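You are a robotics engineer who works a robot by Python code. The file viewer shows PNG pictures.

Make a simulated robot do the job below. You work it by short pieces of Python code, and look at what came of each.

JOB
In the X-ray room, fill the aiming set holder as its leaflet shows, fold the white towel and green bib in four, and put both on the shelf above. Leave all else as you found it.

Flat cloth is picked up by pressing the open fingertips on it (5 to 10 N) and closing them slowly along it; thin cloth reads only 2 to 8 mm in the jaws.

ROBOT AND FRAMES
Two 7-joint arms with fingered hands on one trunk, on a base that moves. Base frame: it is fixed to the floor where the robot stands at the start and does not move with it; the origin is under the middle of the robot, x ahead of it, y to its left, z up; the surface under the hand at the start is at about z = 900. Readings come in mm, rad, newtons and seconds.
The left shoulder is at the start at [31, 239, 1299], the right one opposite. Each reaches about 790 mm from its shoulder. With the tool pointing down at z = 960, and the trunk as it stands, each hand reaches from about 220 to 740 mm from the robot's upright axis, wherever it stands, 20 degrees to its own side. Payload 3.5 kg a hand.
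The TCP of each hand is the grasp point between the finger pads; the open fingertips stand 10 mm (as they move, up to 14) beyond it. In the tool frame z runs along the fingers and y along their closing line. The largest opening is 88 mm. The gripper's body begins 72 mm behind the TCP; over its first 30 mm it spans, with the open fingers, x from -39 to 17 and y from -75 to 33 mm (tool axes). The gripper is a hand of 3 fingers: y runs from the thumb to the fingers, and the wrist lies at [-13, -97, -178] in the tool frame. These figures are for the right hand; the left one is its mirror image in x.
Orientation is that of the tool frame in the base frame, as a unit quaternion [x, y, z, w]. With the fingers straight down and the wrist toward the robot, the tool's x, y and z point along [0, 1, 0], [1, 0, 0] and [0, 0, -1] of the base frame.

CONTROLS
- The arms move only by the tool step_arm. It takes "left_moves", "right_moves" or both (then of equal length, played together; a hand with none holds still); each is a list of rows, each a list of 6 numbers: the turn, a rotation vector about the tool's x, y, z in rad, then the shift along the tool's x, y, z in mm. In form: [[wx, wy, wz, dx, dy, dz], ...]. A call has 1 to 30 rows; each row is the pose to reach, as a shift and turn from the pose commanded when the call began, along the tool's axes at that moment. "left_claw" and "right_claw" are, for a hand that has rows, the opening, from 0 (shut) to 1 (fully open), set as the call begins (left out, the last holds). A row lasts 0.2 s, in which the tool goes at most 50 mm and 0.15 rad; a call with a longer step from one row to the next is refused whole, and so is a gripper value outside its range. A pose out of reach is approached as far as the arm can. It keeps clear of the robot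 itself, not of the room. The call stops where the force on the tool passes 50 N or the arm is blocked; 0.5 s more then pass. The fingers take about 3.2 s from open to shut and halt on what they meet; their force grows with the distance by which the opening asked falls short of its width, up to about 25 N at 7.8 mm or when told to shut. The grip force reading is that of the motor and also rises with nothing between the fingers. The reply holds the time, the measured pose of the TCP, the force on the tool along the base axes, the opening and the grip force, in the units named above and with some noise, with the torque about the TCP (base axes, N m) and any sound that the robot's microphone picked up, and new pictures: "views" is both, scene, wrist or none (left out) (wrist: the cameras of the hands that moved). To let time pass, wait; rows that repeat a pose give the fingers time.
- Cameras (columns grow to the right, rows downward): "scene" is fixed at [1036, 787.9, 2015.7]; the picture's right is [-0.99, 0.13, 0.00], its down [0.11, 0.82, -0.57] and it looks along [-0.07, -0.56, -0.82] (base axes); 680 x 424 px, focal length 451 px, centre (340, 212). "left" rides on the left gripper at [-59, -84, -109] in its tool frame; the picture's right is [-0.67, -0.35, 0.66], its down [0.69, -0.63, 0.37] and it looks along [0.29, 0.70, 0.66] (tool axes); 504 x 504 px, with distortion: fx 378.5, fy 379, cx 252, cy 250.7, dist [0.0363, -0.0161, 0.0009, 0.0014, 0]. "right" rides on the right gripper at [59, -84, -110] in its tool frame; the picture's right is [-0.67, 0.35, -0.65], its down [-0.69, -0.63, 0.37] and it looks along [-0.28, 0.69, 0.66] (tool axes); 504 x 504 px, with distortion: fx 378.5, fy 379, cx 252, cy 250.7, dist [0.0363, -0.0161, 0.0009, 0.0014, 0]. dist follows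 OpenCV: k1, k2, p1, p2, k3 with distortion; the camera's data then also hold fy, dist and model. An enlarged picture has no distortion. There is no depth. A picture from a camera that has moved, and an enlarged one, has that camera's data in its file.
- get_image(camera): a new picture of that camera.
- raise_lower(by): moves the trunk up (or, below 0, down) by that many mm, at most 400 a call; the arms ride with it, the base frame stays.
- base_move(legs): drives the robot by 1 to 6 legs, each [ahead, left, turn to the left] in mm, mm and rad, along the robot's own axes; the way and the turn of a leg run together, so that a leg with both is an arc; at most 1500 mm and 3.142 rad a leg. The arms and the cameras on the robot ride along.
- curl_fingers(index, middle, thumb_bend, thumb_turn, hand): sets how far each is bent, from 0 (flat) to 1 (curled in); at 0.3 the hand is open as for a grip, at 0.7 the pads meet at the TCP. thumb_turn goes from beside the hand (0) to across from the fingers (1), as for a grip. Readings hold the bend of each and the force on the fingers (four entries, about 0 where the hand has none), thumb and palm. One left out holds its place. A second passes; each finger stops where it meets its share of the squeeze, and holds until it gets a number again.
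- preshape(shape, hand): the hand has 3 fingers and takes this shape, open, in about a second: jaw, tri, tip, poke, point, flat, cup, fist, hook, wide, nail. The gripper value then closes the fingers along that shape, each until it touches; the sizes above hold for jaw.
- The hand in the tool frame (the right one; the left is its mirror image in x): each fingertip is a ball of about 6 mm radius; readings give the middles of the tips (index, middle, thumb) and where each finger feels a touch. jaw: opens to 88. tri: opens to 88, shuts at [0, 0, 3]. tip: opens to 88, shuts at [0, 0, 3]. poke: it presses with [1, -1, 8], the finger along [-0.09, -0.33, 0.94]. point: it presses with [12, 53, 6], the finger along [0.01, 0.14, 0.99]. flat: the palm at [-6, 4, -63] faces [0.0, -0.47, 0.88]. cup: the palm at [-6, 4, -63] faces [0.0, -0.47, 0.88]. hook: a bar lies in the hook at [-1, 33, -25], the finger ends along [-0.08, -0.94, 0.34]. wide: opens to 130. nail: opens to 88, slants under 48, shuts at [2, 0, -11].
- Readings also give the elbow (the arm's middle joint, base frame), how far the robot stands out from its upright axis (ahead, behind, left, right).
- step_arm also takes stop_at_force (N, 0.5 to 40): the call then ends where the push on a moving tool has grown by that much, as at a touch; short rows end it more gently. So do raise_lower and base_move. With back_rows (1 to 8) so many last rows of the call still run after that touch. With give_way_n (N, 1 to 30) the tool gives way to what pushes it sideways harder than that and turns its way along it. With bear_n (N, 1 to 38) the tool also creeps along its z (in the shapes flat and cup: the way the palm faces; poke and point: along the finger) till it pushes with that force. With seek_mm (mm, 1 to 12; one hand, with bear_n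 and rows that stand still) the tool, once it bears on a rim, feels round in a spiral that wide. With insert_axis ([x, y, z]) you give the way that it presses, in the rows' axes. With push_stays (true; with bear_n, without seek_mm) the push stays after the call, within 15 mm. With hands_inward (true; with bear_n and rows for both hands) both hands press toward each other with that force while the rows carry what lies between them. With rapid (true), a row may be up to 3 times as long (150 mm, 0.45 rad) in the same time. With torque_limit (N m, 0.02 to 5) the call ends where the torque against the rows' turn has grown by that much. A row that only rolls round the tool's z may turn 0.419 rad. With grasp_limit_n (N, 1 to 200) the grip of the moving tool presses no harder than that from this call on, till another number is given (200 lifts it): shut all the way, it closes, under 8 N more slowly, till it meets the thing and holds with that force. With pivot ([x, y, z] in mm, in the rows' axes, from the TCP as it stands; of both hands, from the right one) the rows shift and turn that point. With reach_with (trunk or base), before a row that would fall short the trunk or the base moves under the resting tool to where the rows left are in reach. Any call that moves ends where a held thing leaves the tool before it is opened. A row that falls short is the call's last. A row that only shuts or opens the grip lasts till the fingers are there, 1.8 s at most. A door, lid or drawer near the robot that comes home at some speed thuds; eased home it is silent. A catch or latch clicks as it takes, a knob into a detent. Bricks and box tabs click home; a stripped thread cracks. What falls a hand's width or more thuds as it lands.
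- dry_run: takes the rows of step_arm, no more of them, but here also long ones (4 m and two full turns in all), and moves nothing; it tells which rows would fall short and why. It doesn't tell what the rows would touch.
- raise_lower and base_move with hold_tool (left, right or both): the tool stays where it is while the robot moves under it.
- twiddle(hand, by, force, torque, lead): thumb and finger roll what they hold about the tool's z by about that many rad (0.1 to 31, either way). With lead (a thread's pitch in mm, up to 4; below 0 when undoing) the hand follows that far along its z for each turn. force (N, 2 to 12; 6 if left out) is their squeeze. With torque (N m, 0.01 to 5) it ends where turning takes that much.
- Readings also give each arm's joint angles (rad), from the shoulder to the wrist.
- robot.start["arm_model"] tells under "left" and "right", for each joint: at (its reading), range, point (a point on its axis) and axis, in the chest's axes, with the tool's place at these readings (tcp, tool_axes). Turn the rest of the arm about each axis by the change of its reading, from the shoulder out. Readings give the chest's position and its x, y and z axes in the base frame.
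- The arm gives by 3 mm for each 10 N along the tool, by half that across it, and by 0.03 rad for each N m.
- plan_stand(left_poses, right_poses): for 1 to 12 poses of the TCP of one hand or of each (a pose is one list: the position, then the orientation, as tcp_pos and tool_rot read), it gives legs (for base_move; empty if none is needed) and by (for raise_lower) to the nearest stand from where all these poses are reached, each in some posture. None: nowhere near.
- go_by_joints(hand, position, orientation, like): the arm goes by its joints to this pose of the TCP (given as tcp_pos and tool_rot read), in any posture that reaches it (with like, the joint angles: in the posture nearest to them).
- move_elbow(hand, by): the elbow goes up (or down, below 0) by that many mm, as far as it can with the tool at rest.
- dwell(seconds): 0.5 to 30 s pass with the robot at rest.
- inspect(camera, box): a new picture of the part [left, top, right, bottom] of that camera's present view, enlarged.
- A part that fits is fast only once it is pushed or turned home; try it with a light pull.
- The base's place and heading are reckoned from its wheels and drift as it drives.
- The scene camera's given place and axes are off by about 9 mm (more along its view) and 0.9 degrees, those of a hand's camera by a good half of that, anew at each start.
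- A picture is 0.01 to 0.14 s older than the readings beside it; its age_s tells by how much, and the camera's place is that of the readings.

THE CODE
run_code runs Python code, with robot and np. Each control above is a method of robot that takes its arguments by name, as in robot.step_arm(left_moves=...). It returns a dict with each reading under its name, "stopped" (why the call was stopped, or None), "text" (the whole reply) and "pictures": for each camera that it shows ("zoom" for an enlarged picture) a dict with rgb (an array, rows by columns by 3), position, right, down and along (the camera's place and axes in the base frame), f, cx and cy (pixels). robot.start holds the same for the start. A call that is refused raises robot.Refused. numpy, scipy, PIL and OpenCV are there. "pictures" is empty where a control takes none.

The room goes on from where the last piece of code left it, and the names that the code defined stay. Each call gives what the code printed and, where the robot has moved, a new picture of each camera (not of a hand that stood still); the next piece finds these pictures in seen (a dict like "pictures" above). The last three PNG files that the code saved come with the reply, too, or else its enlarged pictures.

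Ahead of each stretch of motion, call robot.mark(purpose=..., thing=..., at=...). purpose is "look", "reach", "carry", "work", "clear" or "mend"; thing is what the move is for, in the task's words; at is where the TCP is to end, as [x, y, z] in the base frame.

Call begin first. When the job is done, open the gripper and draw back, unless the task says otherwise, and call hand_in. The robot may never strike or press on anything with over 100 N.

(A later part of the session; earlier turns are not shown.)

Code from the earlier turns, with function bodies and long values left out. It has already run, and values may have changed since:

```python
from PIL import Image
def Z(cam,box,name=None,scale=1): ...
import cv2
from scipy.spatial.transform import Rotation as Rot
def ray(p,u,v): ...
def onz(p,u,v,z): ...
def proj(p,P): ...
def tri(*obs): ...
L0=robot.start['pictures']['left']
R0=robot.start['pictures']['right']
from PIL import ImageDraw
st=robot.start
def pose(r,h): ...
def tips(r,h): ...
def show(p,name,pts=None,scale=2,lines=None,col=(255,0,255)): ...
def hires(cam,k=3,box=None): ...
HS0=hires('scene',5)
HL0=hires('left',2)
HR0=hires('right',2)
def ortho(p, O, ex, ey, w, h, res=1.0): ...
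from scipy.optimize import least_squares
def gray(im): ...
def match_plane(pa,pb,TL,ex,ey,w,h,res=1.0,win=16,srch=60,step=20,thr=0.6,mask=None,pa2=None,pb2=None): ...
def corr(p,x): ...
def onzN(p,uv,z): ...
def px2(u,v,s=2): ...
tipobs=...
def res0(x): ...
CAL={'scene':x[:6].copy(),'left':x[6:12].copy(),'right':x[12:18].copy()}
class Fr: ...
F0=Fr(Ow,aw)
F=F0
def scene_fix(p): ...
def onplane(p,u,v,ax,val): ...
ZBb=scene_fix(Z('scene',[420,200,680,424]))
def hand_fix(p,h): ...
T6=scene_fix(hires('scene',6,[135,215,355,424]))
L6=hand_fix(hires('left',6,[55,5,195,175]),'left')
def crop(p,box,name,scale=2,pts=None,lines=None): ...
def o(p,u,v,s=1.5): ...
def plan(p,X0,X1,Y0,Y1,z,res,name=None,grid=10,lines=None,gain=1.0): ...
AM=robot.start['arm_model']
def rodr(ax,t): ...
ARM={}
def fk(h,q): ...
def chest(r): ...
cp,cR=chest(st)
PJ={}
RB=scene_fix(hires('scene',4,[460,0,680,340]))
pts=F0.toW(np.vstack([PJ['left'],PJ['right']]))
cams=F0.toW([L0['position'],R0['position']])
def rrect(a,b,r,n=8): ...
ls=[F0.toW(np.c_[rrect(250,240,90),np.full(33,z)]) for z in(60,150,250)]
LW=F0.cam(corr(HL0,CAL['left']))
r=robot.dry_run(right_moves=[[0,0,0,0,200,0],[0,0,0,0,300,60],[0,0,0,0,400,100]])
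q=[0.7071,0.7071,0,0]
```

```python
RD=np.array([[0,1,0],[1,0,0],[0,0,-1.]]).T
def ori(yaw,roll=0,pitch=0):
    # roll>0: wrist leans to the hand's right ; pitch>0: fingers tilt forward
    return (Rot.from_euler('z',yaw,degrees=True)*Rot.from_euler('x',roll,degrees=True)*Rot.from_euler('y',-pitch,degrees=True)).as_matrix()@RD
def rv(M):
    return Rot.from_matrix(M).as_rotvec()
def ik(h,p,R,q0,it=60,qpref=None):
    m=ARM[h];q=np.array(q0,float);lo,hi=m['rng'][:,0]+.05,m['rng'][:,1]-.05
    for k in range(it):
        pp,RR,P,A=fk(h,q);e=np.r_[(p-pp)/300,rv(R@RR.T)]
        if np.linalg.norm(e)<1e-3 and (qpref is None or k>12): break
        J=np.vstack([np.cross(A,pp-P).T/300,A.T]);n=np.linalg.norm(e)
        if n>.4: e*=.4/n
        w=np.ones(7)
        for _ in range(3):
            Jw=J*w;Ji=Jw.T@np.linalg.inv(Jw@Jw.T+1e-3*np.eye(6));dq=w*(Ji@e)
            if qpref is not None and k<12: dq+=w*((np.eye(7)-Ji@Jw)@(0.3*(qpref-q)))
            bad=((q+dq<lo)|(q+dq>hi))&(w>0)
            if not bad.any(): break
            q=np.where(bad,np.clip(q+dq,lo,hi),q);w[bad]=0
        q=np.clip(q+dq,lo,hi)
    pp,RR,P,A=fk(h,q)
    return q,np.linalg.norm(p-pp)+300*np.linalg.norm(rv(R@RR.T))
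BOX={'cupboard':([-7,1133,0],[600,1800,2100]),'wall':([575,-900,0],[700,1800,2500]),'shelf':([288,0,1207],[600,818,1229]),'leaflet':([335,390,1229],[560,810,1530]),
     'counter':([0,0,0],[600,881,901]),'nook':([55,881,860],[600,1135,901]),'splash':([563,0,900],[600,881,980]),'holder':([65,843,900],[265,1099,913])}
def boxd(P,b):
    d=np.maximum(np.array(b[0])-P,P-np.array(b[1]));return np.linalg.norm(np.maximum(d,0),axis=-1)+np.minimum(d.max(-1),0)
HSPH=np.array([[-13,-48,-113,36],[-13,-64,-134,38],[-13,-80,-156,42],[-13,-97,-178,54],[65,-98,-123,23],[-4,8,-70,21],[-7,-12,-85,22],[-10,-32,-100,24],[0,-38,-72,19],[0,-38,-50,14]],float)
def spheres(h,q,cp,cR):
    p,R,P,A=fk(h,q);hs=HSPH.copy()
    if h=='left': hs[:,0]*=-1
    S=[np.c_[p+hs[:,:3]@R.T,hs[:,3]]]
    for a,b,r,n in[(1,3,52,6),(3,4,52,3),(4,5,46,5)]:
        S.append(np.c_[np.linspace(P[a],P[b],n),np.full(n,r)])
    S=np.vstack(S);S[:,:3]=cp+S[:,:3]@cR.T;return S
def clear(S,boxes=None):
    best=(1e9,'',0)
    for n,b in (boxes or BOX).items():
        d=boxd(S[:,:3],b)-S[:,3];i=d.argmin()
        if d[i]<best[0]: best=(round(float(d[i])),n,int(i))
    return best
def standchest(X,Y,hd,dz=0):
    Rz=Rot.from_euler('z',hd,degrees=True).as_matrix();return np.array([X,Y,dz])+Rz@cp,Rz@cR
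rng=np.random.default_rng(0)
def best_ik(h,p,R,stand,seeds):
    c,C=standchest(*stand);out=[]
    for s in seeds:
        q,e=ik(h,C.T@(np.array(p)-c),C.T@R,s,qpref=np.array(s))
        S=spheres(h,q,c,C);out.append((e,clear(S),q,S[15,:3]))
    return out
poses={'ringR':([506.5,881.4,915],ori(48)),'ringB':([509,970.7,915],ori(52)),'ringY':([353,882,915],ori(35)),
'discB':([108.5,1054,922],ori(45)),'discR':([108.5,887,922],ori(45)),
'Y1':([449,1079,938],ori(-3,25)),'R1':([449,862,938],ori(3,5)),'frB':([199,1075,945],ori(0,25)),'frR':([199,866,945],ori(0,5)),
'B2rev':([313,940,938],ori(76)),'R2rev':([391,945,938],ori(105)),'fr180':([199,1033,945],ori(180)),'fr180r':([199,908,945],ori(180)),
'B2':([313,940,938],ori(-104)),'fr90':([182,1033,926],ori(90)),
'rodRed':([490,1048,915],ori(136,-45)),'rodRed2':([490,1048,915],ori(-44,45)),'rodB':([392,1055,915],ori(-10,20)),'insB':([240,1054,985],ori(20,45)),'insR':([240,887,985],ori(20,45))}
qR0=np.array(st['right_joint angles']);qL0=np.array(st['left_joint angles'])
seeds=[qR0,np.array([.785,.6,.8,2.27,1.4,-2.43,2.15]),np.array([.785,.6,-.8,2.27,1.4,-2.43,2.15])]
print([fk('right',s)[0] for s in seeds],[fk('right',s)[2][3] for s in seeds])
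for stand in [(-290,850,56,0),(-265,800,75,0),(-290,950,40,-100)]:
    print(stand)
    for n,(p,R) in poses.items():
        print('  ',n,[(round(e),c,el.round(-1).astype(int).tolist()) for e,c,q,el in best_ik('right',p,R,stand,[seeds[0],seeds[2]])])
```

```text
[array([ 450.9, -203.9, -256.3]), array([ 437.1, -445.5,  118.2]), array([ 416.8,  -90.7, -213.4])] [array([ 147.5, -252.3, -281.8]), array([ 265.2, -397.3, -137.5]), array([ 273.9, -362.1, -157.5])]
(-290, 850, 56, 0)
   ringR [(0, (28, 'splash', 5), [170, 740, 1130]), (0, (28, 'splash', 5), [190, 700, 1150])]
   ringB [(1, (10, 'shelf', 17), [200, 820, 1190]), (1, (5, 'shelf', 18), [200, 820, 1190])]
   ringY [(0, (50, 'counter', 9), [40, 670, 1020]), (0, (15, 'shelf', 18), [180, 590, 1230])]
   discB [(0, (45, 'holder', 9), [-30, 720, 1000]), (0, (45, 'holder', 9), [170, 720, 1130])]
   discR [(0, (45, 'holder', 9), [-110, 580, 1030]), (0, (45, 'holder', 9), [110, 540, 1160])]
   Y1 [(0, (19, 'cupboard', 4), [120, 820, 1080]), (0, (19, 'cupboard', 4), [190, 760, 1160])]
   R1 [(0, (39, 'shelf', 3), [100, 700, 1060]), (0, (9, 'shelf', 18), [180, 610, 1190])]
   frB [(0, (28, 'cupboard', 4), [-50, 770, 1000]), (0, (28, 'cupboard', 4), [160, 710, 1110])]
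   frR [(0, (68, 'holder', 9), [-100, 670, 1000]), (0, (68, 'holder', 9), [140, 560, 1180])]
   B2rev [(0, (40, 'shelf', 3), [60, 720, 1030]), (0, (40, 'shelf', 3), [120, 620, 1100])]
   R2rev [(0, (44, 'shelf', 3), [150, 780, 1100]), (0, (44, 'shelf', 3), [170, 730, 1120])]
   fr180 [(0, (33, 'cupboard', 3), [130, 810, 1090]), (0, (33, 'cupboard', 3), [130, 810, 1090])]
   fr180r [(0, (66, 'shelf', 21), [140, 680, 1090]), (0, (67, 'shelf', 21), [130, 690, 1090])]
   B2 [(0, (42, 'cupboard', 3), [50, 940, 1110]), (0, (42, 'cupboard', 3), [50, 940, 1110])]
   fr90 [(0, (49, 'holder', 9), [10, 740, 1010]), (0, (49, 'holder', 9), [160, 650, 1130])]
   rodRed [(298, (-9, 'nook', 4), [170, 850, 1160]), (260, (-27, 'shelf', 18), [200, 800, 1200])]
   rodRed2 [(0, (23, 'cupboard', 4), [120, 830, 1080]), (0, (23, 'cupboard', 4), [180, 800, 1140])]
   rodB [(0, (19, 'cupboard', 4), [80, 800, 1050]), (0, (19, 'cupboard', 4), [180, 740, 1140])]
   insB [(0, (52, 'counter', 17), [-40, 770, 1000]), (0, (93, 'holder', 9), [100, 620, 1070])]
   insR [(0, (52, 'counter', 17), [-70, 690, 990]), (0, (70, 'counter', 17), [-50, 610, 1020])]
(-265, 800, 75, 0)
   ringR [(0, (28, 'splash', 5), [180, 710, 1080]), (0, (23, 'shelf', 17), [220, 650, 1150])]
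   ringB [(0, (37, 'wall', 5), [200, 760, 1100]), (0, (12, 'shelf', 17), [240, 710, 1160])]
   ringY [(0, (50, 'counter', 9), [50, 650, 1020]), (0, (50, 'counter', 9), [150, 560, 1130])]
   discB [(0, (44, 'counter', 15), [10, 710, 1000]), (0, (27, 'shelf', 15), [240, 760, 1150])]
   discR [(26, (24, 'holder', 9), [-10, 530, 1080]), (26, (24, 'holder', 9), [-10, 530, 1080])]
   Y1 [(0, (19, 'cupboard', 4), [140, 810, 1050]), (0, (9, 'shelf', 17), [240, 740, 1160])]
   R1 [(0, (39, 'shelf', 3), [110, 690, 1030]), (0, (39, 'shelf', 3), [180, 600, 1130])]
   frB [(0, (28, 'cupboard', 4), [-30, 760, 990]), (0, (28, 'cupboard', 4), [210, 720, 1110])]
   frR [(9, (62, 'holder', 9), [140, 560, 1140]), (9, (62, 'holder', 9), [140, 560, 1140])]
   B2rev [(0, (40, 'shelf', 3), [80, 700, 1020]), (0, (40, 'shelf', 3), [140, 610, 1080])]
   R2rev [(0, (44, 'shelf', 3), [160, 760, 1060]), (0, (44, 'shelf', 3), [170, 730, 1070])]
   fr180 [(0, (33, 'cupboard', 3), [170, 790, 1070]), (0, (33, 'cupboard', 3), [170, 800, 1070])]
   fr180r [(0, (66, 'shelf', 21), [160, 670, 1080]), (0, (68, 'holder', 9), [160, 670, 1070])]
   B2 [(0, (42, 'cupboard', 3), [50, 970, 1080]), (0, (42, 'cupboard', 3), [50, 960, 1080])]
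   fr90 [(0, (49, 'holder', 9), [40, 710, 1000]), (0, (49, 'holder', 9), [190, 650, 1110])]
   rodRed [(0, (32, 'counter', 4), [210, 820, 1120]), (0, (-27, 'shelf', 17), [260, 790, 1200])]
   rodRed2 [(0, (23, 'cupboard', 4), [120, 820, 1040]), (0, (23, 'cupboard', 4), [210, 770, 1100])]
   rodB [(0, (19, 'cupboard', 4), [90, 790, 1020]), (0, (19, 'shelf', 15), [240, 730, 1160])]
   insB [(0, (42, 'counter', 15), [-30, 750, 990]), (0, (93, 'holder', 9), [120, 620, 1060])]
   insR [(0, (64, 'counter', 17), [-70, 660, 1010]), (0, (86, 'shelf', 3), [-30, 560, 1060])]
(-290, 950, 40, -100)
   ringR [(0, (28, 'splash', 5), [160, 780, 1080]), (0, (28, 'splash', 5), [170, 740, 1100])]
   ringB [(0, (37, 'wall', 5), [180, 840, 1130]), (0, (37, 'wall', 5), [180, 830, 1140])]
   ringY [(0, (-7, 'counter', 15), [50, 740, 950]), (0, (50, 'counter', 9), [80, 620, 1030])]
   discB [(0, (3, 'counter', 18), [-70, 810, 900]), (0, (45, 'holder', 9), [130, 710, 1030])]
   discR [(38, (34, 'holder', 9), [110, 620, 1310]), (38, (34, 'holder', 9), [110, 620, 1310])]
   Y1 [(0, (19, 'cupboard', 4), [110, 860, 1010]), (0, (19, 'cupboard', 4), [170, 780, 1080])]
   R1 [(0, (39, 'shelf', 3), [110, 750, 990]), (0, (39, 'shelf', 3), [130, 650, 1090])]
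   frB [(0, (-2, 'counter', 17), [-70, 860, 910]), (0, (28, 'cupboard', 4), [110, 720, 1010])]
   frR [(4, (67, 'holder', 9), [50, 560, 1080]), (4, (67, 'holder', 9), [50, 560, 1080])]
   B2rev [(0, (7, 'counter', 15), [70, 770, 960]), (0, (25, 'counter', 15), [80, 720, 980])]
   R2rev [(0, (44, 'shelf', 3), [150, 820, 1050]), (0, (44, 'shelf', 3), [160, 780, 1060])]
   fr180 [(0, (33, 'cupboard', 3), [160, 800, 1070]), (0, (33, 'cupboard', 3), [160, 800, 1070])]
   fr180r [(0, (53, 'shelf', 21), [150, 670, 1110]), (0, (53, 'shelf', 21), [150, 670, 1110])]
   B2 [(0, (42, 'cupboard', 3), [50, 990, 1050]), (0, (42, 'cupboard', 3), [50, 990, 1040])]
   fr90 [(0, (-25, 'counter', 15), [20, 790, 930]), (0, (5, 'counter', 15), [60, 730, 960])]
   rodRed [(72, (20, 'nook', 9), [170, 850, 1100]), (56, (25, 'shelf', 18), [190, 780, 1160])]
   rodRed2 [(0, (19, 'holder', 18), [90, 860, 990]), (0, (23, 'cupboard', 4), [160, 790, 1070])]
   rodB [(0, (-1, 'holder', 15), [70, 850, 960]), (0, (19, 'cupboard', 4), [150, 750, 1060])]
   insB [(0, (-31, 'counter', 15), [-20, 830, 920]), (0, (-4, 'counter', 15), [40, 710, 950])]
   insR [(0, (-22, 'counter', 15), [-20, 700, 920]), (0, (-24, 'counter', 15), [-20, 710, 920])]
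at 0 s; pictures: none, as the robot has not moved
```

```python
def rows_from(p0,R0m,ps):
    return [list(map(float,np.r_[rv(R0m.T@R),R0m.T@(np.array(p,float)-p0)])) for p,R in ps]
def emul(stand,p,R):
    X,Y,hd=stand[:3];Rz=Rot.from_euler('z',hd,degrees=True).as_matrix()
    return Rz.T@(np.array(p,float)-[X,Y,0]),Rz.T@R
p0,R0r=pose(st,'right')
def up(pr,d): return (np.array(pr[0])+[0,0,d],pr[1])
for stand in [(-290,810,56.65),(-290,850,56.65),(-280,840,64),(-275,830,70)]:
    print('=====',stand)
    P=poses
    seqs=[[up(P['ringY'],50),P['ringY'],up(P['discR'],50),P['discR'],up(P['ringR'],40),P['ringR'],up(P['ringB'],40),P['ringB'],P['discB']],
      [P['Y1'],P['frB'],P['R1'],P['frR'],P['B2rev'],([200,1000,990],ori(130)),P['fr180'],P['R2rev'],P['fr180r']],
      [P['rodRed2'],P['insR'],P['rodB'],P['insB'],([300,950,990],ori(-30)),P['B2'],([300,950,990],ori(-30)),P['frB']]]
    for s in seqs:
        try: print(robot.dry_run(right_moves=rows_from(p0,R0r.as_matrix(),[emul(stand,*x) for x in s]))['text'].split('\n')[0])
        except robot.Refused as e: print('ref',e)
```

```text
===== (-290, 810, 56.65)
right hand would fall short: row 3, 8 (row 3: joint 4 at its end (1 is at the shoulder); short by 10.0 mm and 0.0 rad; another posture of the arm reaches the last pose; with reach_with the robot looks for a place from which the rows are in reach)
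every row is in reach
every row is in reach
===== (-290, 850, 56.65)
right hand would fall short: row 3 (row 3: joint 4 at its end (1 is at the shoulder); short by 30.0 mm and 0.017 rad; another posture of the arm reaches the last pose; with reach_with the robot looks for a place from which the rows are in reach)
every row is in reach
every row is in reach
===== (-280, 840, 64)
right hand would fall short: row 3 (row 3: joint 4 at its end (1 is at the shoulder); short by 55.0 mm and 0.052 rad; another posture of the arm reaches the last pose; with reach_with the robot looks for a place from which the rows are in reach)
every row is in reach
every row is in reach
===== (-275, 830, 70)
right hand would fall short: row 3, 4 (row 3: joint 4 at its end (1 is at the shoulder); short by 69.0 mm and 0.052 rad; another posture of the arm reaches the last pose; with reach_with the robot looks for a place from which the rows are in reach)
every row is in reach
every row is in reach
at 0 s; pictures: scene
```

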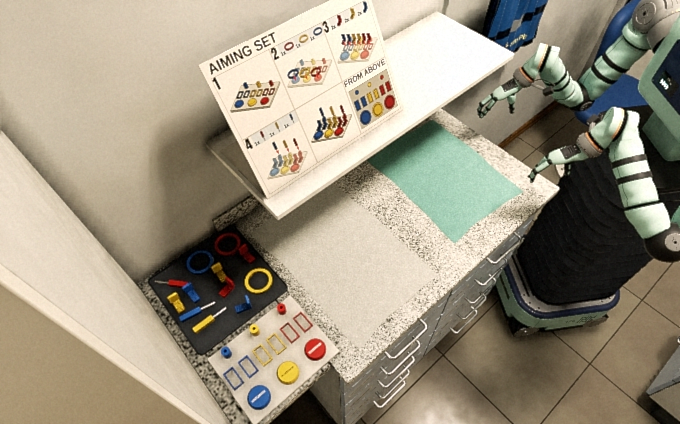

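```python
from scipy.spatial.transform import Slerp
def interp(way,ds=25,da=0.12):
    out=[]
    for (pa,Ra),(pb,Rb) in zip(way[:-1],way[1:]):
        pa=np.array(pa,float);pb=np.array(pb,float);w=rv(Ra.T@Rb)
        n=int(max(1,np.ceil(np.linalg.norm(pb-pa)/ds),np.ceil(np.linalg.norm(w)/da)))
        for k in range(1,n+1): out.append((pa+(pb-pa)*k/n,Ra@Rot.from_rotvec(w*k/n).as_matrix()))
    return out
def simpath(h,q,c,C,ps,verbose=False):
    worst={};emax=0;jm=9;out=[]
    for k,(p,R) in enumerate(ps):
        q,e=ik(h,C.T@(p-c),C.T@R,q,it=25);S=spheres(h,q,c,C);emax=max(emax,e)
        for n,b in BOX.items():
            d=boxd(S[:,:3],b)-S[:,3];i=int(d.argmin())
            if d[i]<worst.get(n,(60,))[0]: worst[n]=(round(float(d[i])),i,k)
        out.append(q)
    Q=np.array(out)
    return q,round(emax,1),worst,Q
rR=([506.5,881.4,918],ori(48,-12));rB=([509,970.7,918],ori(52,-12));rY=([353,882,918],ori(35))
dR=([108.5,887,925],ori(80,-12));dB=([108.5,1054,925],ori(45,-12));dY=([108.5,970.5,925],ori(45))
ringway=[up(rR,55),rR,up(rR,55),up(dR,45),dR,up(dR,45),up(rB,55),rB,up(rB,55),up(dB,45),dB,up(dB,45),up(rY,55),rY,up(rY,55),up(dY,45),dY]
for stand in [(-290,810,56.65),(-290,850,56.65),(-290,890,56.65),(-290,930,56.65),(-280,850,62),(-280,890,62),(-295,900,48),(-295,950,48)]:
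    c,C=standchest(*stand);S_=c+C@ARM['right']['pt'][1]
    pstart=(np.array([150,980,1000.]),ori(stand[2]))
    q,e=ik('right',C.T@(pstart[0]-c),C.T@pstart[1],qR0)
    q,e,w,Q=simpath('right',q,c,C,interp([pstart]+ringway,40,.2))
    print(stand,S_[:2],e,w,'q4',Q[:,3].min().round(2),Q[:,3].max().round(2))
```

```text
(-290, 810, 56.65) [-77.5 696. ] 13.6 {'counter': (48, 15, 75), 'shelf': (1, 3, 7), 'leaflet': (24, 3, 7), 'wall': (49, 5, 42), 'splash': (40, 5, 11), 'nook': (52, 9, 40), 'holder': (47, 9, 55), 'cupboard': (45, 5, 57)} q4 0.54 2.46
(-290, 850, 56.65) [-77.5 736. ] 29.2 {'counter': (51, 15, 0), 'shelf': (1, 3, 7), 'leaflet': (24, 3, 7), 'wall': (49, 5, 42), 'splash': (40, 5, 11), 'nook': (52, 9, 40), 'holder': (47, 9, 55), 'cupboard': (45, 5, 57)} q4 0.73 2.46
(-290, 890, 56.65) [-77.5 776. ] 35.9 {'counter': (52, 9, 11), 'shelf': (-36, 18, 37), 'leaflet': (8, 20, 42), 'wall': (49, 5, 42), 'splash': (40, 5, 11), 'nook': (52, 9, 40), 'holder': (47, 9, 55), 'cupboard': (45, 5, 57)} q4 0.84 2.46
(-290, 930, 56.65) [-77.5 816. ] 38.1 {'shelf': (-60, 18, 38), 'leaflet': (-15, 20, 37), 'wall': (49, 5, 42), 'splash': (40, 5, 11), 'counter': (52, 9, 11), 'nook': (52, 9, 40), 'holder': (47, 9, 55), 'cupboard': (45, 5, 57)} q4 0.92 2.46
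(-280, 850, 62) [-57.8 756.3] 49.6 {'counter': (51, 15, 0), 'shelf': (-35, 18, 36), 'leaflet': (7, 18, 38), 'wall': (48, 5, 39), 'splash': (40, 5, 11), 'nook': (52, 9, 40), 'holder': (43, 9, 25), 'cupboard': (45, 5, 57)} q4 0.96 2.46
(-280, 890, 62) [-57.8 796.3] 603.3 {'shelf': (-61, 18, 42), 'leaflet': (-27, 18, 42), 'wall': (48, 5, 41), 'splash': (40, 5, 11), 'counter': (52, 9, 11), 'nook': (55, 9, 11), 'holder': (41, 9, 25), 'cupboard': (45, 5, 57)} q4 1.12 2.46
(-295, 900, 48) [-102.   755.3] 13.4 {'counter': (52, 9, 11), 'shelf': (2, 3, 7), 'leaflet': (25, 3, 7), 'wall': (48, 5, 38), 'splash': (40, 5, 11), 'nook': (52, 9, 40), 'holder': (47, 9, 55), 'cupboard': (45, 5, 57)} q4 0.48 2.46
(-295, 950, 48) [-102.   805.3] 16.2 {'counter': (52, 9, 11), 'shelf': (-27, 18, 42), 'leaflet': (12, 20, 42), 'wall': (49, 5, 42), 'splash': (40, 5, 11), 'nook': (52, 9, 40), 'holder': (47, 9, 55), 'cupboard': (45, 5, 57)} q4 0.66 2.46
at 0 s; pictures: none, as the robot has not moved
```

```python
def leg(dW,hd,turn=0):
    a=np.radians(hd);return [float(dW[0]*np.cos(a)+dW[1]*np.sin(a)),float(-dW[0]*np.sin(a)+dW[1]*np.cos(a)),turn]
b0=F0.toW([-1.8,-1.7,0])[:2];hd=56.65-0.06
wps=[b0,np.array([-310,-115]),np.array([-305,690]),np.array([-277,800])]
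legs=[leg(b-a,hd) for a,b in zip(wps[:-1],wps[1:])];print(legs)
LAST={}
def brief(r,hs=('right',)):
    LAST['r']=r
    if r.get('stopped'): print('STOPPED:',r['stopped'])
    for h in hs:
        p,R=pose(r,h)
        print(h,'t',r['t'],'W',F.toW(p),'F',F.R.inv().apply(r[h+'_wrist_force']),'w',r[h+'_width'],'g',r[h+'_grip_force'],'elb',F.toW(r[h+'_elbow']).round(),'ff',r[h+'_finger forces'])
    for l in r['text'].split('\n'):
        if not l.startswith(('left_','right_','t:','trunk travel','robot x','stands out','chest ')): print('  >',l)
robot.mark(purpose='reach',thing='aiming set holder and its tray',at=F0.toB([127,1045,1025]).tolist())
r=robot.base_move(legs=legs);print(r['text']);brief(r)
```

```text
[[0.5682284281501495, 218.72143372698946, 0], [674.7283098960521, 439.0805254447264, 0], [107.24023541271569, 37.195858756390095, 0]]
t: 7.1
left_tcp_pos: [541.7, 399.4, 1070.0]
left_tool_rot: [0.71, 0.705, -0.001, -0.001]
left_wrist_force: [-0.5, 0.4, -1.2]
left_moment: [-0.09, -0.25, -0.11]
left_width: 87.6
left_grip_force: 0.0
left_shape: jaw
left_bend: [0.3, 0.3, 0.3, 0.97]
left_finger forces: [0.0, 0.1, 0.0, 0.1, 0.0, 0.0]
left_fingertips: [[-4.9, 47.9, 2.5], [9.2, 50.1, 3.1], [-0.9, -50.5, 1.5]]
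left_joint angles: [0.785, 0.604, -0.798, 2.271, 1.4, -2.435, 2.152]
left_elbow: [398.0, 670.0, 1131.0]
right_tcp_pos: [571.0, 102.2, 1025.0]
right_tool_rot: [0.71, 0.705, -0.001, -0.001]
right_wrist_force: [-0.1, -1.5, 0.7]
right_moment: [0.18, 0.05, 0.12]
right_width: 87.7
right_grip_force: 0.0
right_shape: jaw
right_bend: [0.3, 0.3, 0.3, 0.97]
right_finger forces: [0.0, 0.1, 0.0, 0.1, 0.0, 0.0]
right_fingertips: [[4.7, 49.1, 2.0], [-9.0, 49.4, 2.9], [0.1, -50.0, 0.8]]
right_joint angles: [0.264, 0.059, -0.037, 2.197, 0.798, -2.234, 0.923]
right_elbow: [265.0, 56.0, 1008.0]
trunk travel left (down, up): [-368.0, 86.0]
robot x, y, heading: [143.8, 309.1, -0.006]
stands out: [490.0, 260.0, 430.0, 300.0]
chest position: [125.9, 308.9, 1293.6]
chest axes: [[0.9997, -0.006, -0.023], [0.006, 1.0, -0.0001], [0.023, -0.0001, 0.9997]]
stops so far: 1
stopped in leg 2: the robot was blocked (the scanner: something stands in the base's way); the commanded pose is now the measured one
STOPPED: stopped in leg 2: the robot was blocked (the scanner: something stands in the base's way); the commanded pose is now the measured one
right t 7.1 W [ 100.4  299.7 1025. ] F [ 1.2 -0.9  0.7] w 87.7 g 0.0 elb [ -29.   19. 1008.] ff [0.0, 0.1, 0.0, 0.1, 0.0, 0.0]
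  > stops so far: 1
  > stopped in leg 2: the robot was blocked (the scanner: something stands in the base's way); the commanded pose is now the measured one
at 7 s; pictures: scene, right, left
```

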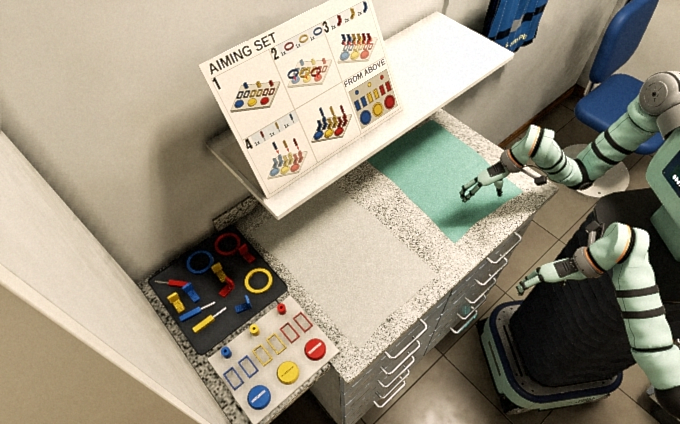

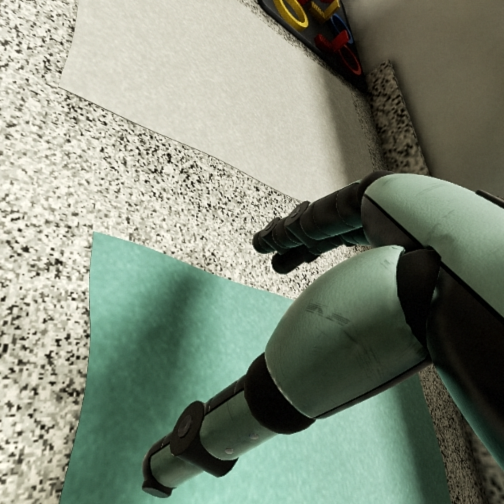

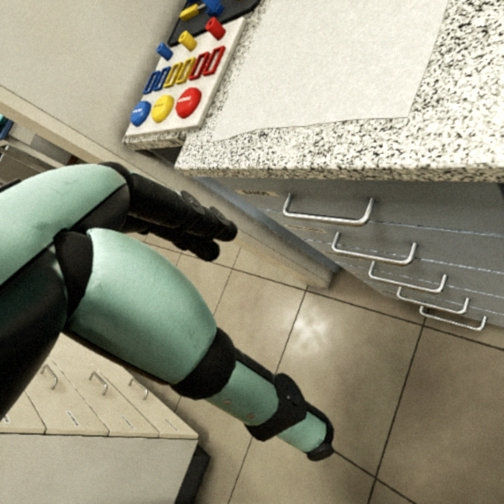

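```python
print(F0.toW([143.8,309.1,0]))
def basefoot(X,Y,hd,a=225,b=195,rr=90,z=250):
    q=rrect(a,b,rr);return np.c_[q@Rot.from_euler('z',hd,degrees=True).as_matrix()[:2,:2].T+[X,Y],np.full(len(q),z)]
bw=F0.toW([143.8,309.1,0]);hd=56.65-0.35
Zb=scene_fix(Z('scene',[400,220,680,424]))
show(Zb,'a.png',lines=[basefoot(bw[0],bw[1],hd,z=220),basefoot(bw[0],bw[1],hd,rr=1,z=220)])
PICS=[]
def grab(h,k=2,box=None):
    p=hires(h,k,box);p['stand']=STAND;PICS.append(p);return p
STAND=0;HL0['stand']=0;HR0['stand']=0;PICS+=[HL0,HR0]
STAND=1
HL1=grab('left');HR1=grab('right')
Image.fromarray(HL1['rgb']).save('b.png')
```

```text
[-307.3   56.6    0. ]
at 7 s; pictures: a.png, b.png
```

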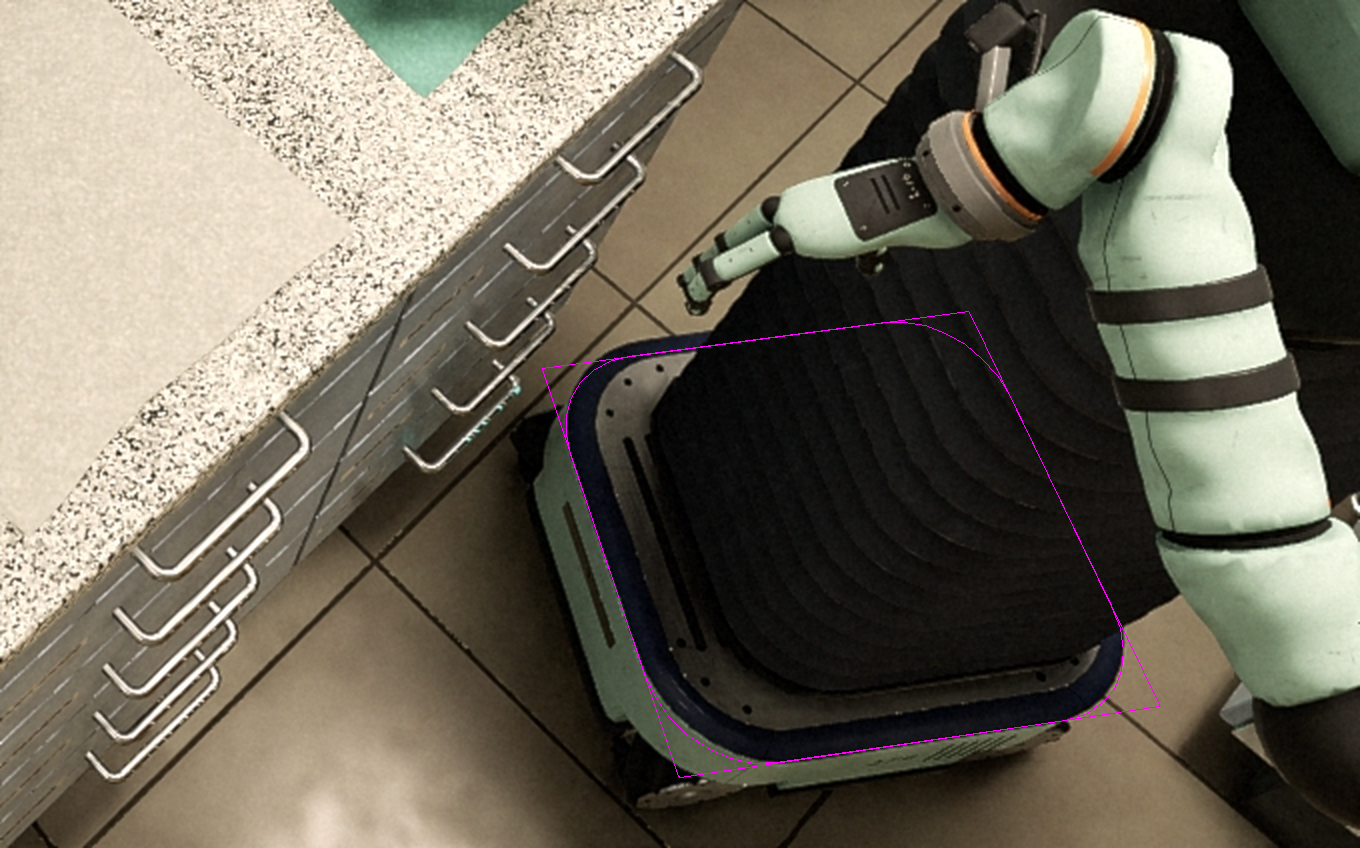

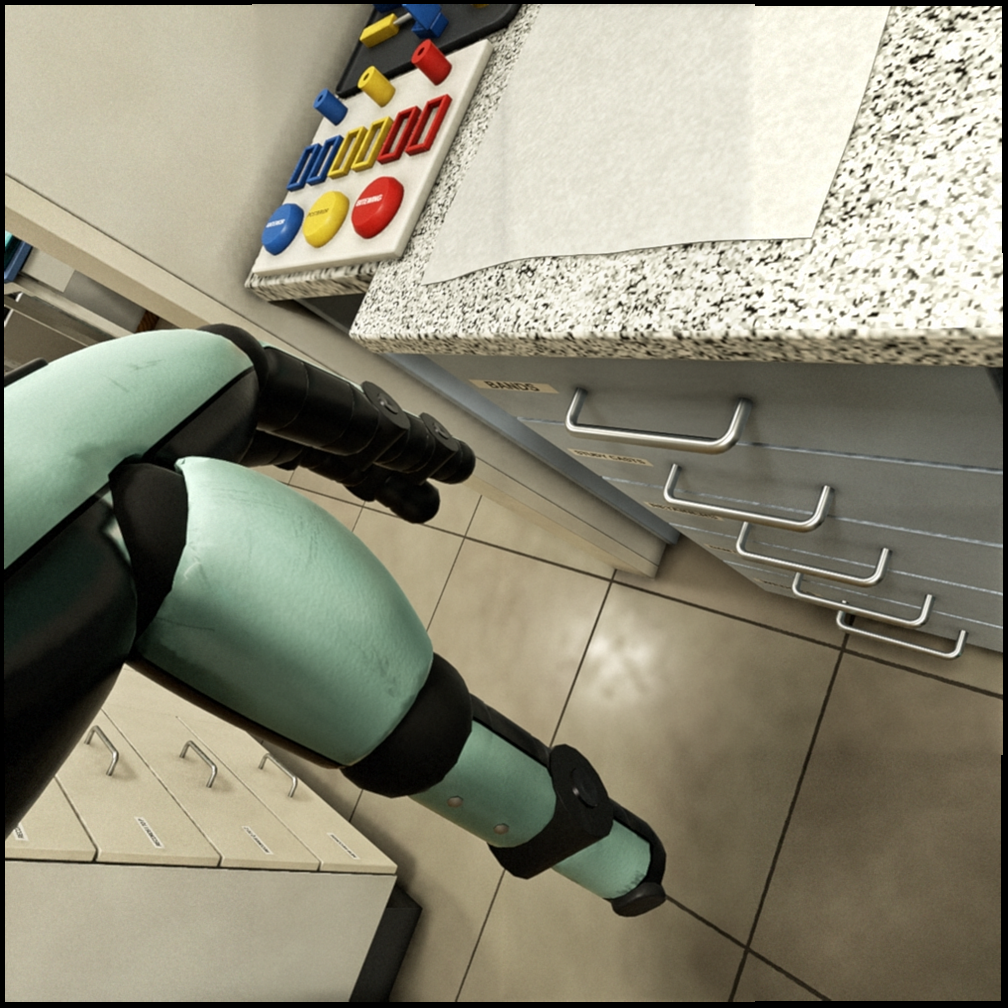

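```python
ZC=901.0
STD={0:np.zeros(3),1:np.zeros(3)}   # per stand: dx,dy (W) and dtheta about the W point (300,700)
PIV=np.array([300,700,0.])
def frame_of(d):
    # W = PIV + Rz(dth)*(F0.toW(b)-PIV)+[dx,dy]
    Rz=Rot.from_euler('z',d[2]);O=F0.toB(PIV+Rz.inv().apply(-PIV-np.array([d[0],d[1],0])));return Fr(O,F0.a-d[2])
def wcam(p,cal=None,std=None,own=None):
    cal=cal or CAL;std=std or STD
    q=corr(p,cal[p['cam']])
    if own is not None: q=corr(q,own)
    return (F0 if p['cam']=='scene' else frame_of(std[p['stand']])).cam(q)
HS0['cam']='scene'
EX=np.array([0,-1.,0]);EY=np.array([-1.,0,0])
def match_pic(p,srch=25,thr=0.6,ref=None,step=16):
    m=match_plane(wcam(HS0 if ref is None else ref),wcam(p),np.array([575,1135,ZC]),EX,EY,1135,575,thr=thr,srch=srch,step=step)
    if len(m)==0: p['m']=np.zeros((0,8));return p['m']
    P=onzN(wcam(p),m[:,2:4],ZC)
    ok=(P[:,0]>20)&(P[:,0]<545)&(P[:,1]>20)&(P[:,1]<815)
    # drop cloth areas
    ok&=~((P[:,1]>485)&(P[:,0]>30)&(P[:,0]<530))|CLOTH_FREE
    ok&=~((P[:,1]>60)&(P[:,1]<405)&(P[:,0]>50)&(P[:,0]<505))|CLOTH_FREE
    p['m']=m[ok];return p['m']
CLOTH_FREE=False
for p in PICS:
    m=match_pic(p,thr=0.55,step=10);print(p['cam'],p['stand'],len(m),np.median(m[:,5:7],0))
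def BA(pics,verbose=True,fix_scene=False):
    global ZC,F
    stands=sorted({p['stand'] for p in pics}-{0});n0=19+3*len(stands)
    def unpack(x):
        cal={'scene':x[:6],'left':x[6:12],'right':x[12:18]};std=dict(STD)
        for k,s in enumerate(stands): std[s]=x[19+3*k:22+3*k]
        return cal,std
    def res(x):
        cal,std=unpack(x);z=900+x[18];s=wcam(HS0,cal,std);r=[]
        for k,p in enumerate(pics):
            own=x[n0+6*k:n0+6*k+6];c=wcam(p,cal,std,own);m=p.get('m',np.zeros((0,8)))
            if len(m):
                m=m[::max(1,len(m)//60)];r.append((onzN(s,m[:,:2],z)-onzN(c,m[:,2:4],z))[:,:2].ravel()/0.3)
            for (uvS,zz,uv) in p.get('pts',[]):
                P=onzN(s,uvS,z+zz)[0];o_,d=ray(c,*uv);r.append(np.cross(P-o_,d)/0.15)
            r+=[own[:3]/0.5,own[3:]/0.0012]
        names=['scene','left','right']
        for p,k,P,uv,sg in tipobs:
            o_,d=ray(corr(p,cal[names[k]]),*uv); r.append(np.cross(P-o_,d)/sg)
        r+=[x[:3]/np.array([6,6,10]),x[3:6]/0.01,x[6:9]/4,x[9:12]/0.006,x[12:15]/4,x[15:18]/0.006,[x[18]/5]]
        return np.concatenate(r)
    x0=np.r_[CAL['scene'],CAL['left'],CAL['right'],ZC-900,np.concatenate([STD[s] for s in stands]+[np.zeros(0)]),np.zeros(6*len(pics))]
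    xs=np.r_[[1,1,1,.002,.002,.002]*3,1,[1,1,.002]*len(stands),[1,1,1,.002,.002,.002]*len(pics)]
    so=least_squares(res,x0,loss='soft_l1',x_scale=xs,max_nfev=25);x=so.x
    cal,std=unpack(x)
    if verbose:
        with np.printoptions(precision=2):
            for k in cal: print(k,cal[k][:3],np.degrees(cal[k][3:]))
            print('z',900+x[18],{s:(std[s][:2],round(np.degrees(std[s][2]),2)) for s in stands},'med',np.median(abs(so.fun)))
            for k,p in enumerate(pics): print('  own',p['cam'],p['stand'],x[n0+6*k:n0+6*k+3],np.degrees(x[n0+6*k+3:n0+6*k+6]))
    return cal,std,900+x[18],x[n0:].reshape(-1,6)
cal,std,z,own=BA(PICS)
```

```text
left 0 321 [-0.3 -1.5]
right 0 156 [-0.2 -1.9]
left 1 64 [-1.1 -0.3]
right 1 170 [-0.7  0.3]
scene [-4.32  2.21  3.44] [ 0.52 -0.51  0.85]
left [ 0.52  2.52 -5.68] [-0.46  0.91 -0.31]
right [4.59 0.01 3.25] [ 0.57 -0.3   0.42]
z 900.7807520716051 {1: (array([-2.29,  2.54]), np.float64(0.21))} med 0.06963857920349407
  own left 0 [-0.14 -0.08 -0.2 ] [-0.01  0.02 -0.01]
  own right 0 [0.04 0.05 0.03] [ 0.01 -0.01  0.01]
  own left 1 [ 0.19 -0.03  0.09] [ 0. -0. -0.]
  own right 1 [-0.07 -0.07 -0.05] [ 0.   -0.01  0.  ]
at 7 s; pictures: none, as the robot has not moved
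```

```python
CAL,STD,ZC=cal,std,z;F=frame_of(STD[1])
def basepose(r):
    x,y,h_=r['robot x, y, heading'];return F.toW([x,y,0])[:2],np.degrees(h_-F.a)
b,hd=basepose(LAST['r']);print(b,hd)
t=np.radians(64.5-hd)
wps=[b,np.array([-345,85]),np.array([-342,690]),np.array([-290,748])]
legs=[leg(wps[1]-wps[0],hd),leg(wps[2]-wps[1],hd),leg(wps[3]-wps[2],hd+np.degrees(t)/2,float(t))];print(legs)
robot.mark(purpose='reach',thing='aiming set holder and its tray',at=F.toB([77,1043,1025]).tolist())
r=robot.base_move(legs=legs);brief(r);print(basepose(r),r['stands out'])
```

```text
[-307.2   56.9] 56.516098339746485
[[2.6042656255108803, 46.99644853435921, 0], [506.24983214467545, 331.27799119997076, 0], [76.0843089385047, -16.708618535060655, 0.13934537112686554]]
right t 12.3 W [  90.6 1051.  1023.7] F [ 3.   0.2 -0.4] w 87.7 g 0.1 elb [  -3.  753. 1008.] ff [0.0, 0.1, 0.0, 0.0, 0.0, 0.1]
  > stops so far: 1
(array([-282.3,  755.8]), np.float64(64.07914123547336)) [490.0, 260.0, 430.0, 300.0]
at 12 s; pictures: scene, right, left
```

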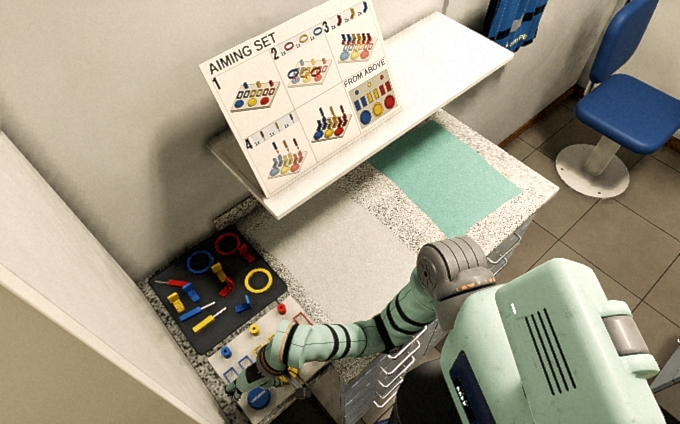

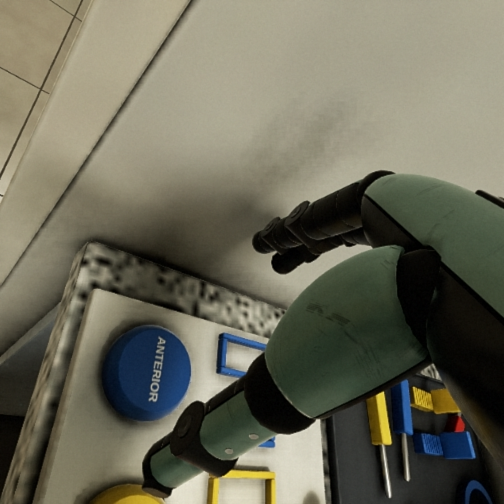

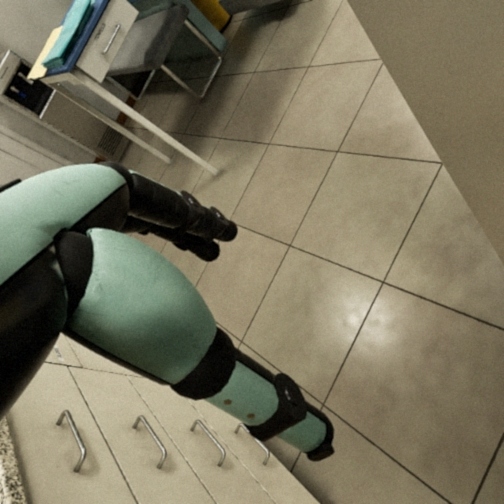

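```python
from scipy.ndimage import map_coordinates
from scipy.spatial import ConvexHull
def rbox(c,s,r=1.2):
    dirs=np.array([[1,0,0],[0,1,0],[0,0,1],[.707,.707,0],[.707,0,.707],[0,.707,.707],[.577,.577,.577]])
    return np.array([np.array(c)+np.array(sg)*(np.array(s)/2-r+r*d) for sg in [(a,b,c_) for a in(-1,1) for b in(-1,1) for c_ in(-1,1)] for d in dirs])
def cyl(c,prof,n=48,axis=2):
    t=np.linspace(0,2*np.pi,n,endpoint=False);V=np.vstack([np.c_[r*np.cos(t),r*np.sin(t),np.full(n,z)] for r,z in prof])
    if axis==0: V=V[:,[2,0,1]]
    return V+c
def ringm(ro=36,ri=28,h=10,n=36):
    out=[]
    for k in range(n):
        ts=(k+np.array([-.1,.5,1.1]))*2*np.pi/n
        out.append(np.array([[r*np.cos(t),r*np.sin(t),z] for t in ts for r in(ro,ri) for z in(0,h)]))
    return out
def blockm(L=40,W=18,H=12,pw=24,pt=6,ph=30): return [rbox([0,0,H/2],[L,W,H]),rbox([L/2-pt/2,0,H+ph/2],[pt,pw,ph])]
def handlem(L=55,W=14): return [rbox([0,0,0],[L,W,W],1.5)]   # pin along +x
def framem(l=42,w=20,t=4,h=8): return [rbox([0,s*(w+t)/2,h/2],[l+2*t,t,h],1) for s in(-1,1)]+[rbox([s*(l+t)/2,0,h/2],[t,w+1,h],1) for s in(-1,1)]
def score(p,col):
    k='sc_'+col
    if k not in p:
        im=p['rgb'].astype(np.float32);R_,G_,B_=im[...,0],im[...,1],im[...,2]
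        s={'b':B_-R_,'r':R_-1.6*G_+0.5*B_,'y':np.minimum(G_,R_)-1.15*B_}[col]
        p[k]=cv2.GaussianBlur(s,(0,0),0.8)
    return p[k]
def silh(p,solids,T,sp=4):
    Rm,t=T;hs=[]
    for V in solids:
        uv=proj(p,V@Rm.T+t);hl=ConvexHull(uv);hs.append((V,uv,hl))
    P=[];N=[];U=[];I=[]
    for k,(V,uv,hl) in enumerate(hs):
        vi=np.r_[hl.vertices,hl.vertices[0]];seg=np.linalg.norm(np.diff(uv[vi],axis=0),axis=1);cs=np.r_[0,np.cumsum(seg)]
        s=np.arange(sp/2,cs[-1],sp);j=np.searchsorted(cs,s)-1;f=((s-cs[j])/seg[j])[:,None]
        a,b=vi[j],vi[j+1];d=(uv[b]-uv[a])/seg[j][:,None]
        P.append(V[a]*(1-f)+V[b]*f);U.append(uv[a]*(1-f)+uv[b]*f);N.append(np.c_[d[:,1],-d[:,0]]);I.append(np.full(len(s),k))
    P,N,U,I=map(np.concatenate,(P,N,U,I));ok=np.ones(len(P),bool);Uo=U+1.0*N
    for k,(V,uv,hl) in enumerate(hs):
        ok&=~(((Uo@hl.equations[:,:2].T+hl.equations[:,2]).max(1)<0)&(I!=k))
    H,W=p['rgb'].shape[:2];ok&=(U[:,0]>6)&(U[:,0]<W-7)&(U[:,1]>6)&(U[:,1]<H-7)
    return P[ok],N[ok],U[ok]
def edges(p,col,U,N,L):
    s=np.arange(-L-2,L+2.01,.5);X=U[:,None,:]+s[None,:,None]*N[:,None,:]
    v=map_coordinates(score(p,col),[X[...,1],X[...,0]],order=1,mode='nearest')
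    g=v[:,:-4]-v[:,4:];ss=s[2:-2]
    j=(g*(1-.3*(ss/L)**2)).argmax(1).clip(1,g.shape[1]-2);i=np.arange(len(U));gm=g[i,j]
    den=g[i,j-1]-2*gm+g[i,j+1];d=np.where(den<-1e-6,.5*(g[i,j-1]-g[i,j+1])/np.minimum(den,-1e-6),0).clip(-1,1)
    off=ss[j]+.5*d
    vin=v[i,(j+2-5).clip(0,None)];vout=v[i,(j+2+6).clip(None,v.shape[1]-1)]
    return off,(gm>5)&(vin>12)&(vout<.5*vin+2)&(abs(off)<L)
def fit(items,x0,Ls=(12,8,5,3,3),prior=None,xs=None,ret=False):
    # items(x)-> list of (picture, colour, solids, (R,t))
    x=np.array(x0,float)
    for L in Ls:
        obs=[]
        for p,col,sol,T in items(x):
            P,N,U=silh(p,sol,T)
            if len(P)==0: obs.append((P,N,U));continue
            off,ok=edges(p,col,U,N,L);obs.append((P[ok],N[ok],U[ok]+off[ok,None]*N[ok]))
        def res(y):
            r=[((proj(p,P@T[0].T+T[1])-U)*N).sum(1) for (p,col,sol,T),(P,N,U) in zip(items(y),obs) if len(P)]
            if prior is not None: r.append(prior(y))
            return np.concatenate(r)
        so=least_squares(res,x,loss='cauchy',f_scale=max(.8,L/3.5),x_scale=1. if xs is None else xs,max_nfev=15);x=so.x
    info=([len(o_[0]) for o_ in obs],round(float(np.median(abs(so.fun))),2))
    return x,info
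def Tz(x,y,z,deg): return Rot.from_euler('z',deg,degrees=True).as_matrix(),np.array([x,y,z],float)
def overlay(p,its,name,scale=1.5,box=None):
    im=p['rgb'];im=(255*(im/255.)**.8).astype(np.uint8);l,t=0,0
    if box is not None: l,t,r_,b=box;im=im[t:b,l:r_]
    im=Image.fromarray(im).resize((int(im.shape[1]*scale),int(im.shape[0]*scale)),Image.LANCZOS);d=ImageDraw.Draw(im)
    for _,col,sol,T in its:
        for u,v in (silh(p,sol,T,3)[2]-[l,t]+.5)*scale-.5: d.rectangle([u-.5,v-.5,u+.5,v+.5],fill=(0,255,0))
    im.save(name)
def setpose(p,q):
    for k in('position','right','down','along'): p[k]=q[k]
setpose(T6,wcam(HS0));setpose(L6,wcam(HL0))
PART={'ringR':('r','ring',[506.5,881.4,905,0]),'ringB':('b','ring',[509,970.7,905,0]),'ringY':('y','ring',[353.4,882.2,905,0]),
'Y1':('y','block',[433,1080,905,-3]),'B1':('b','block',[433,1036,905,0]),'Y2':('y','block',[433,949,905,-3]),'R1':('r','block',[433,862,905,3]),'R2':('r','block',[389,962,905,-75]),'B2':('b','block',[318,956,905,-104]),
'rodR':('r','rod',[492,1048,912,46]),'rodB':('b','rod',[391,1069,912,-100]),'rodY':('y','rod',[347,1058,912,-90])}
MOD={'ring':ringm(),'block':blockm(),'rod':handlem()}
PP={}
for n,(col,k,x0) in PART.items():
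    it=lambda x:[(p,col,MOD[k],Tz(*x)) for p in(T6,L6)]
    x,info=fit(it,x0,prior=lambda y:(y-x0)*.05);PP[n]=x;print(n,x,info)
its=[(None,PART[n][0],MOD[PART[n][1]],Tz(*PP[n])) for n in PP]
overlay(T6,its,'a.png',box=(60,40,960,860));overlay(L6,its,'b.png',box=(150,50,800,750),scale=2)
```

```text
ringR [508.1 885.2 904.4  -0.1] ([210, 110], 0.41)
ringB [510.4 974.8 904.3   1.2] ([159, 101], 0.33)
ringY [355.  886.  904.4   2.3] ([252, 242], 0.37)
Y1 [ 434.3 1084.7  904.6   -4.4] ([91, 84], 0.4)
B1 [ 434.2 1040.5  904.9   -0.5] ([90, 76], 0.42)
Y2 [434.4 952.7 904.8  -4. ] ([70, 106], 0.3)
R1 [434.6 864.7 904.8   4.2] ([84, 105], 0.31)
R2 [389.3 965.6 904.6 -76.9] ([86, 103], 0.29)
B2 [ 318.9  959.9  904.4 -107.8] ([88, 89], 0.43)
rodR [ 491.7 1048.8  913.7   41.3] ([27, 21], 0.23)
rodB [ 392.6 1073.5  911.1 -100.5] ([87, 41], 0.51)
rodY [ 347.9 1062.   911.   -89.7] ([89, 27], 0.29)
at 12 s; pictures: a.png, b.png
```

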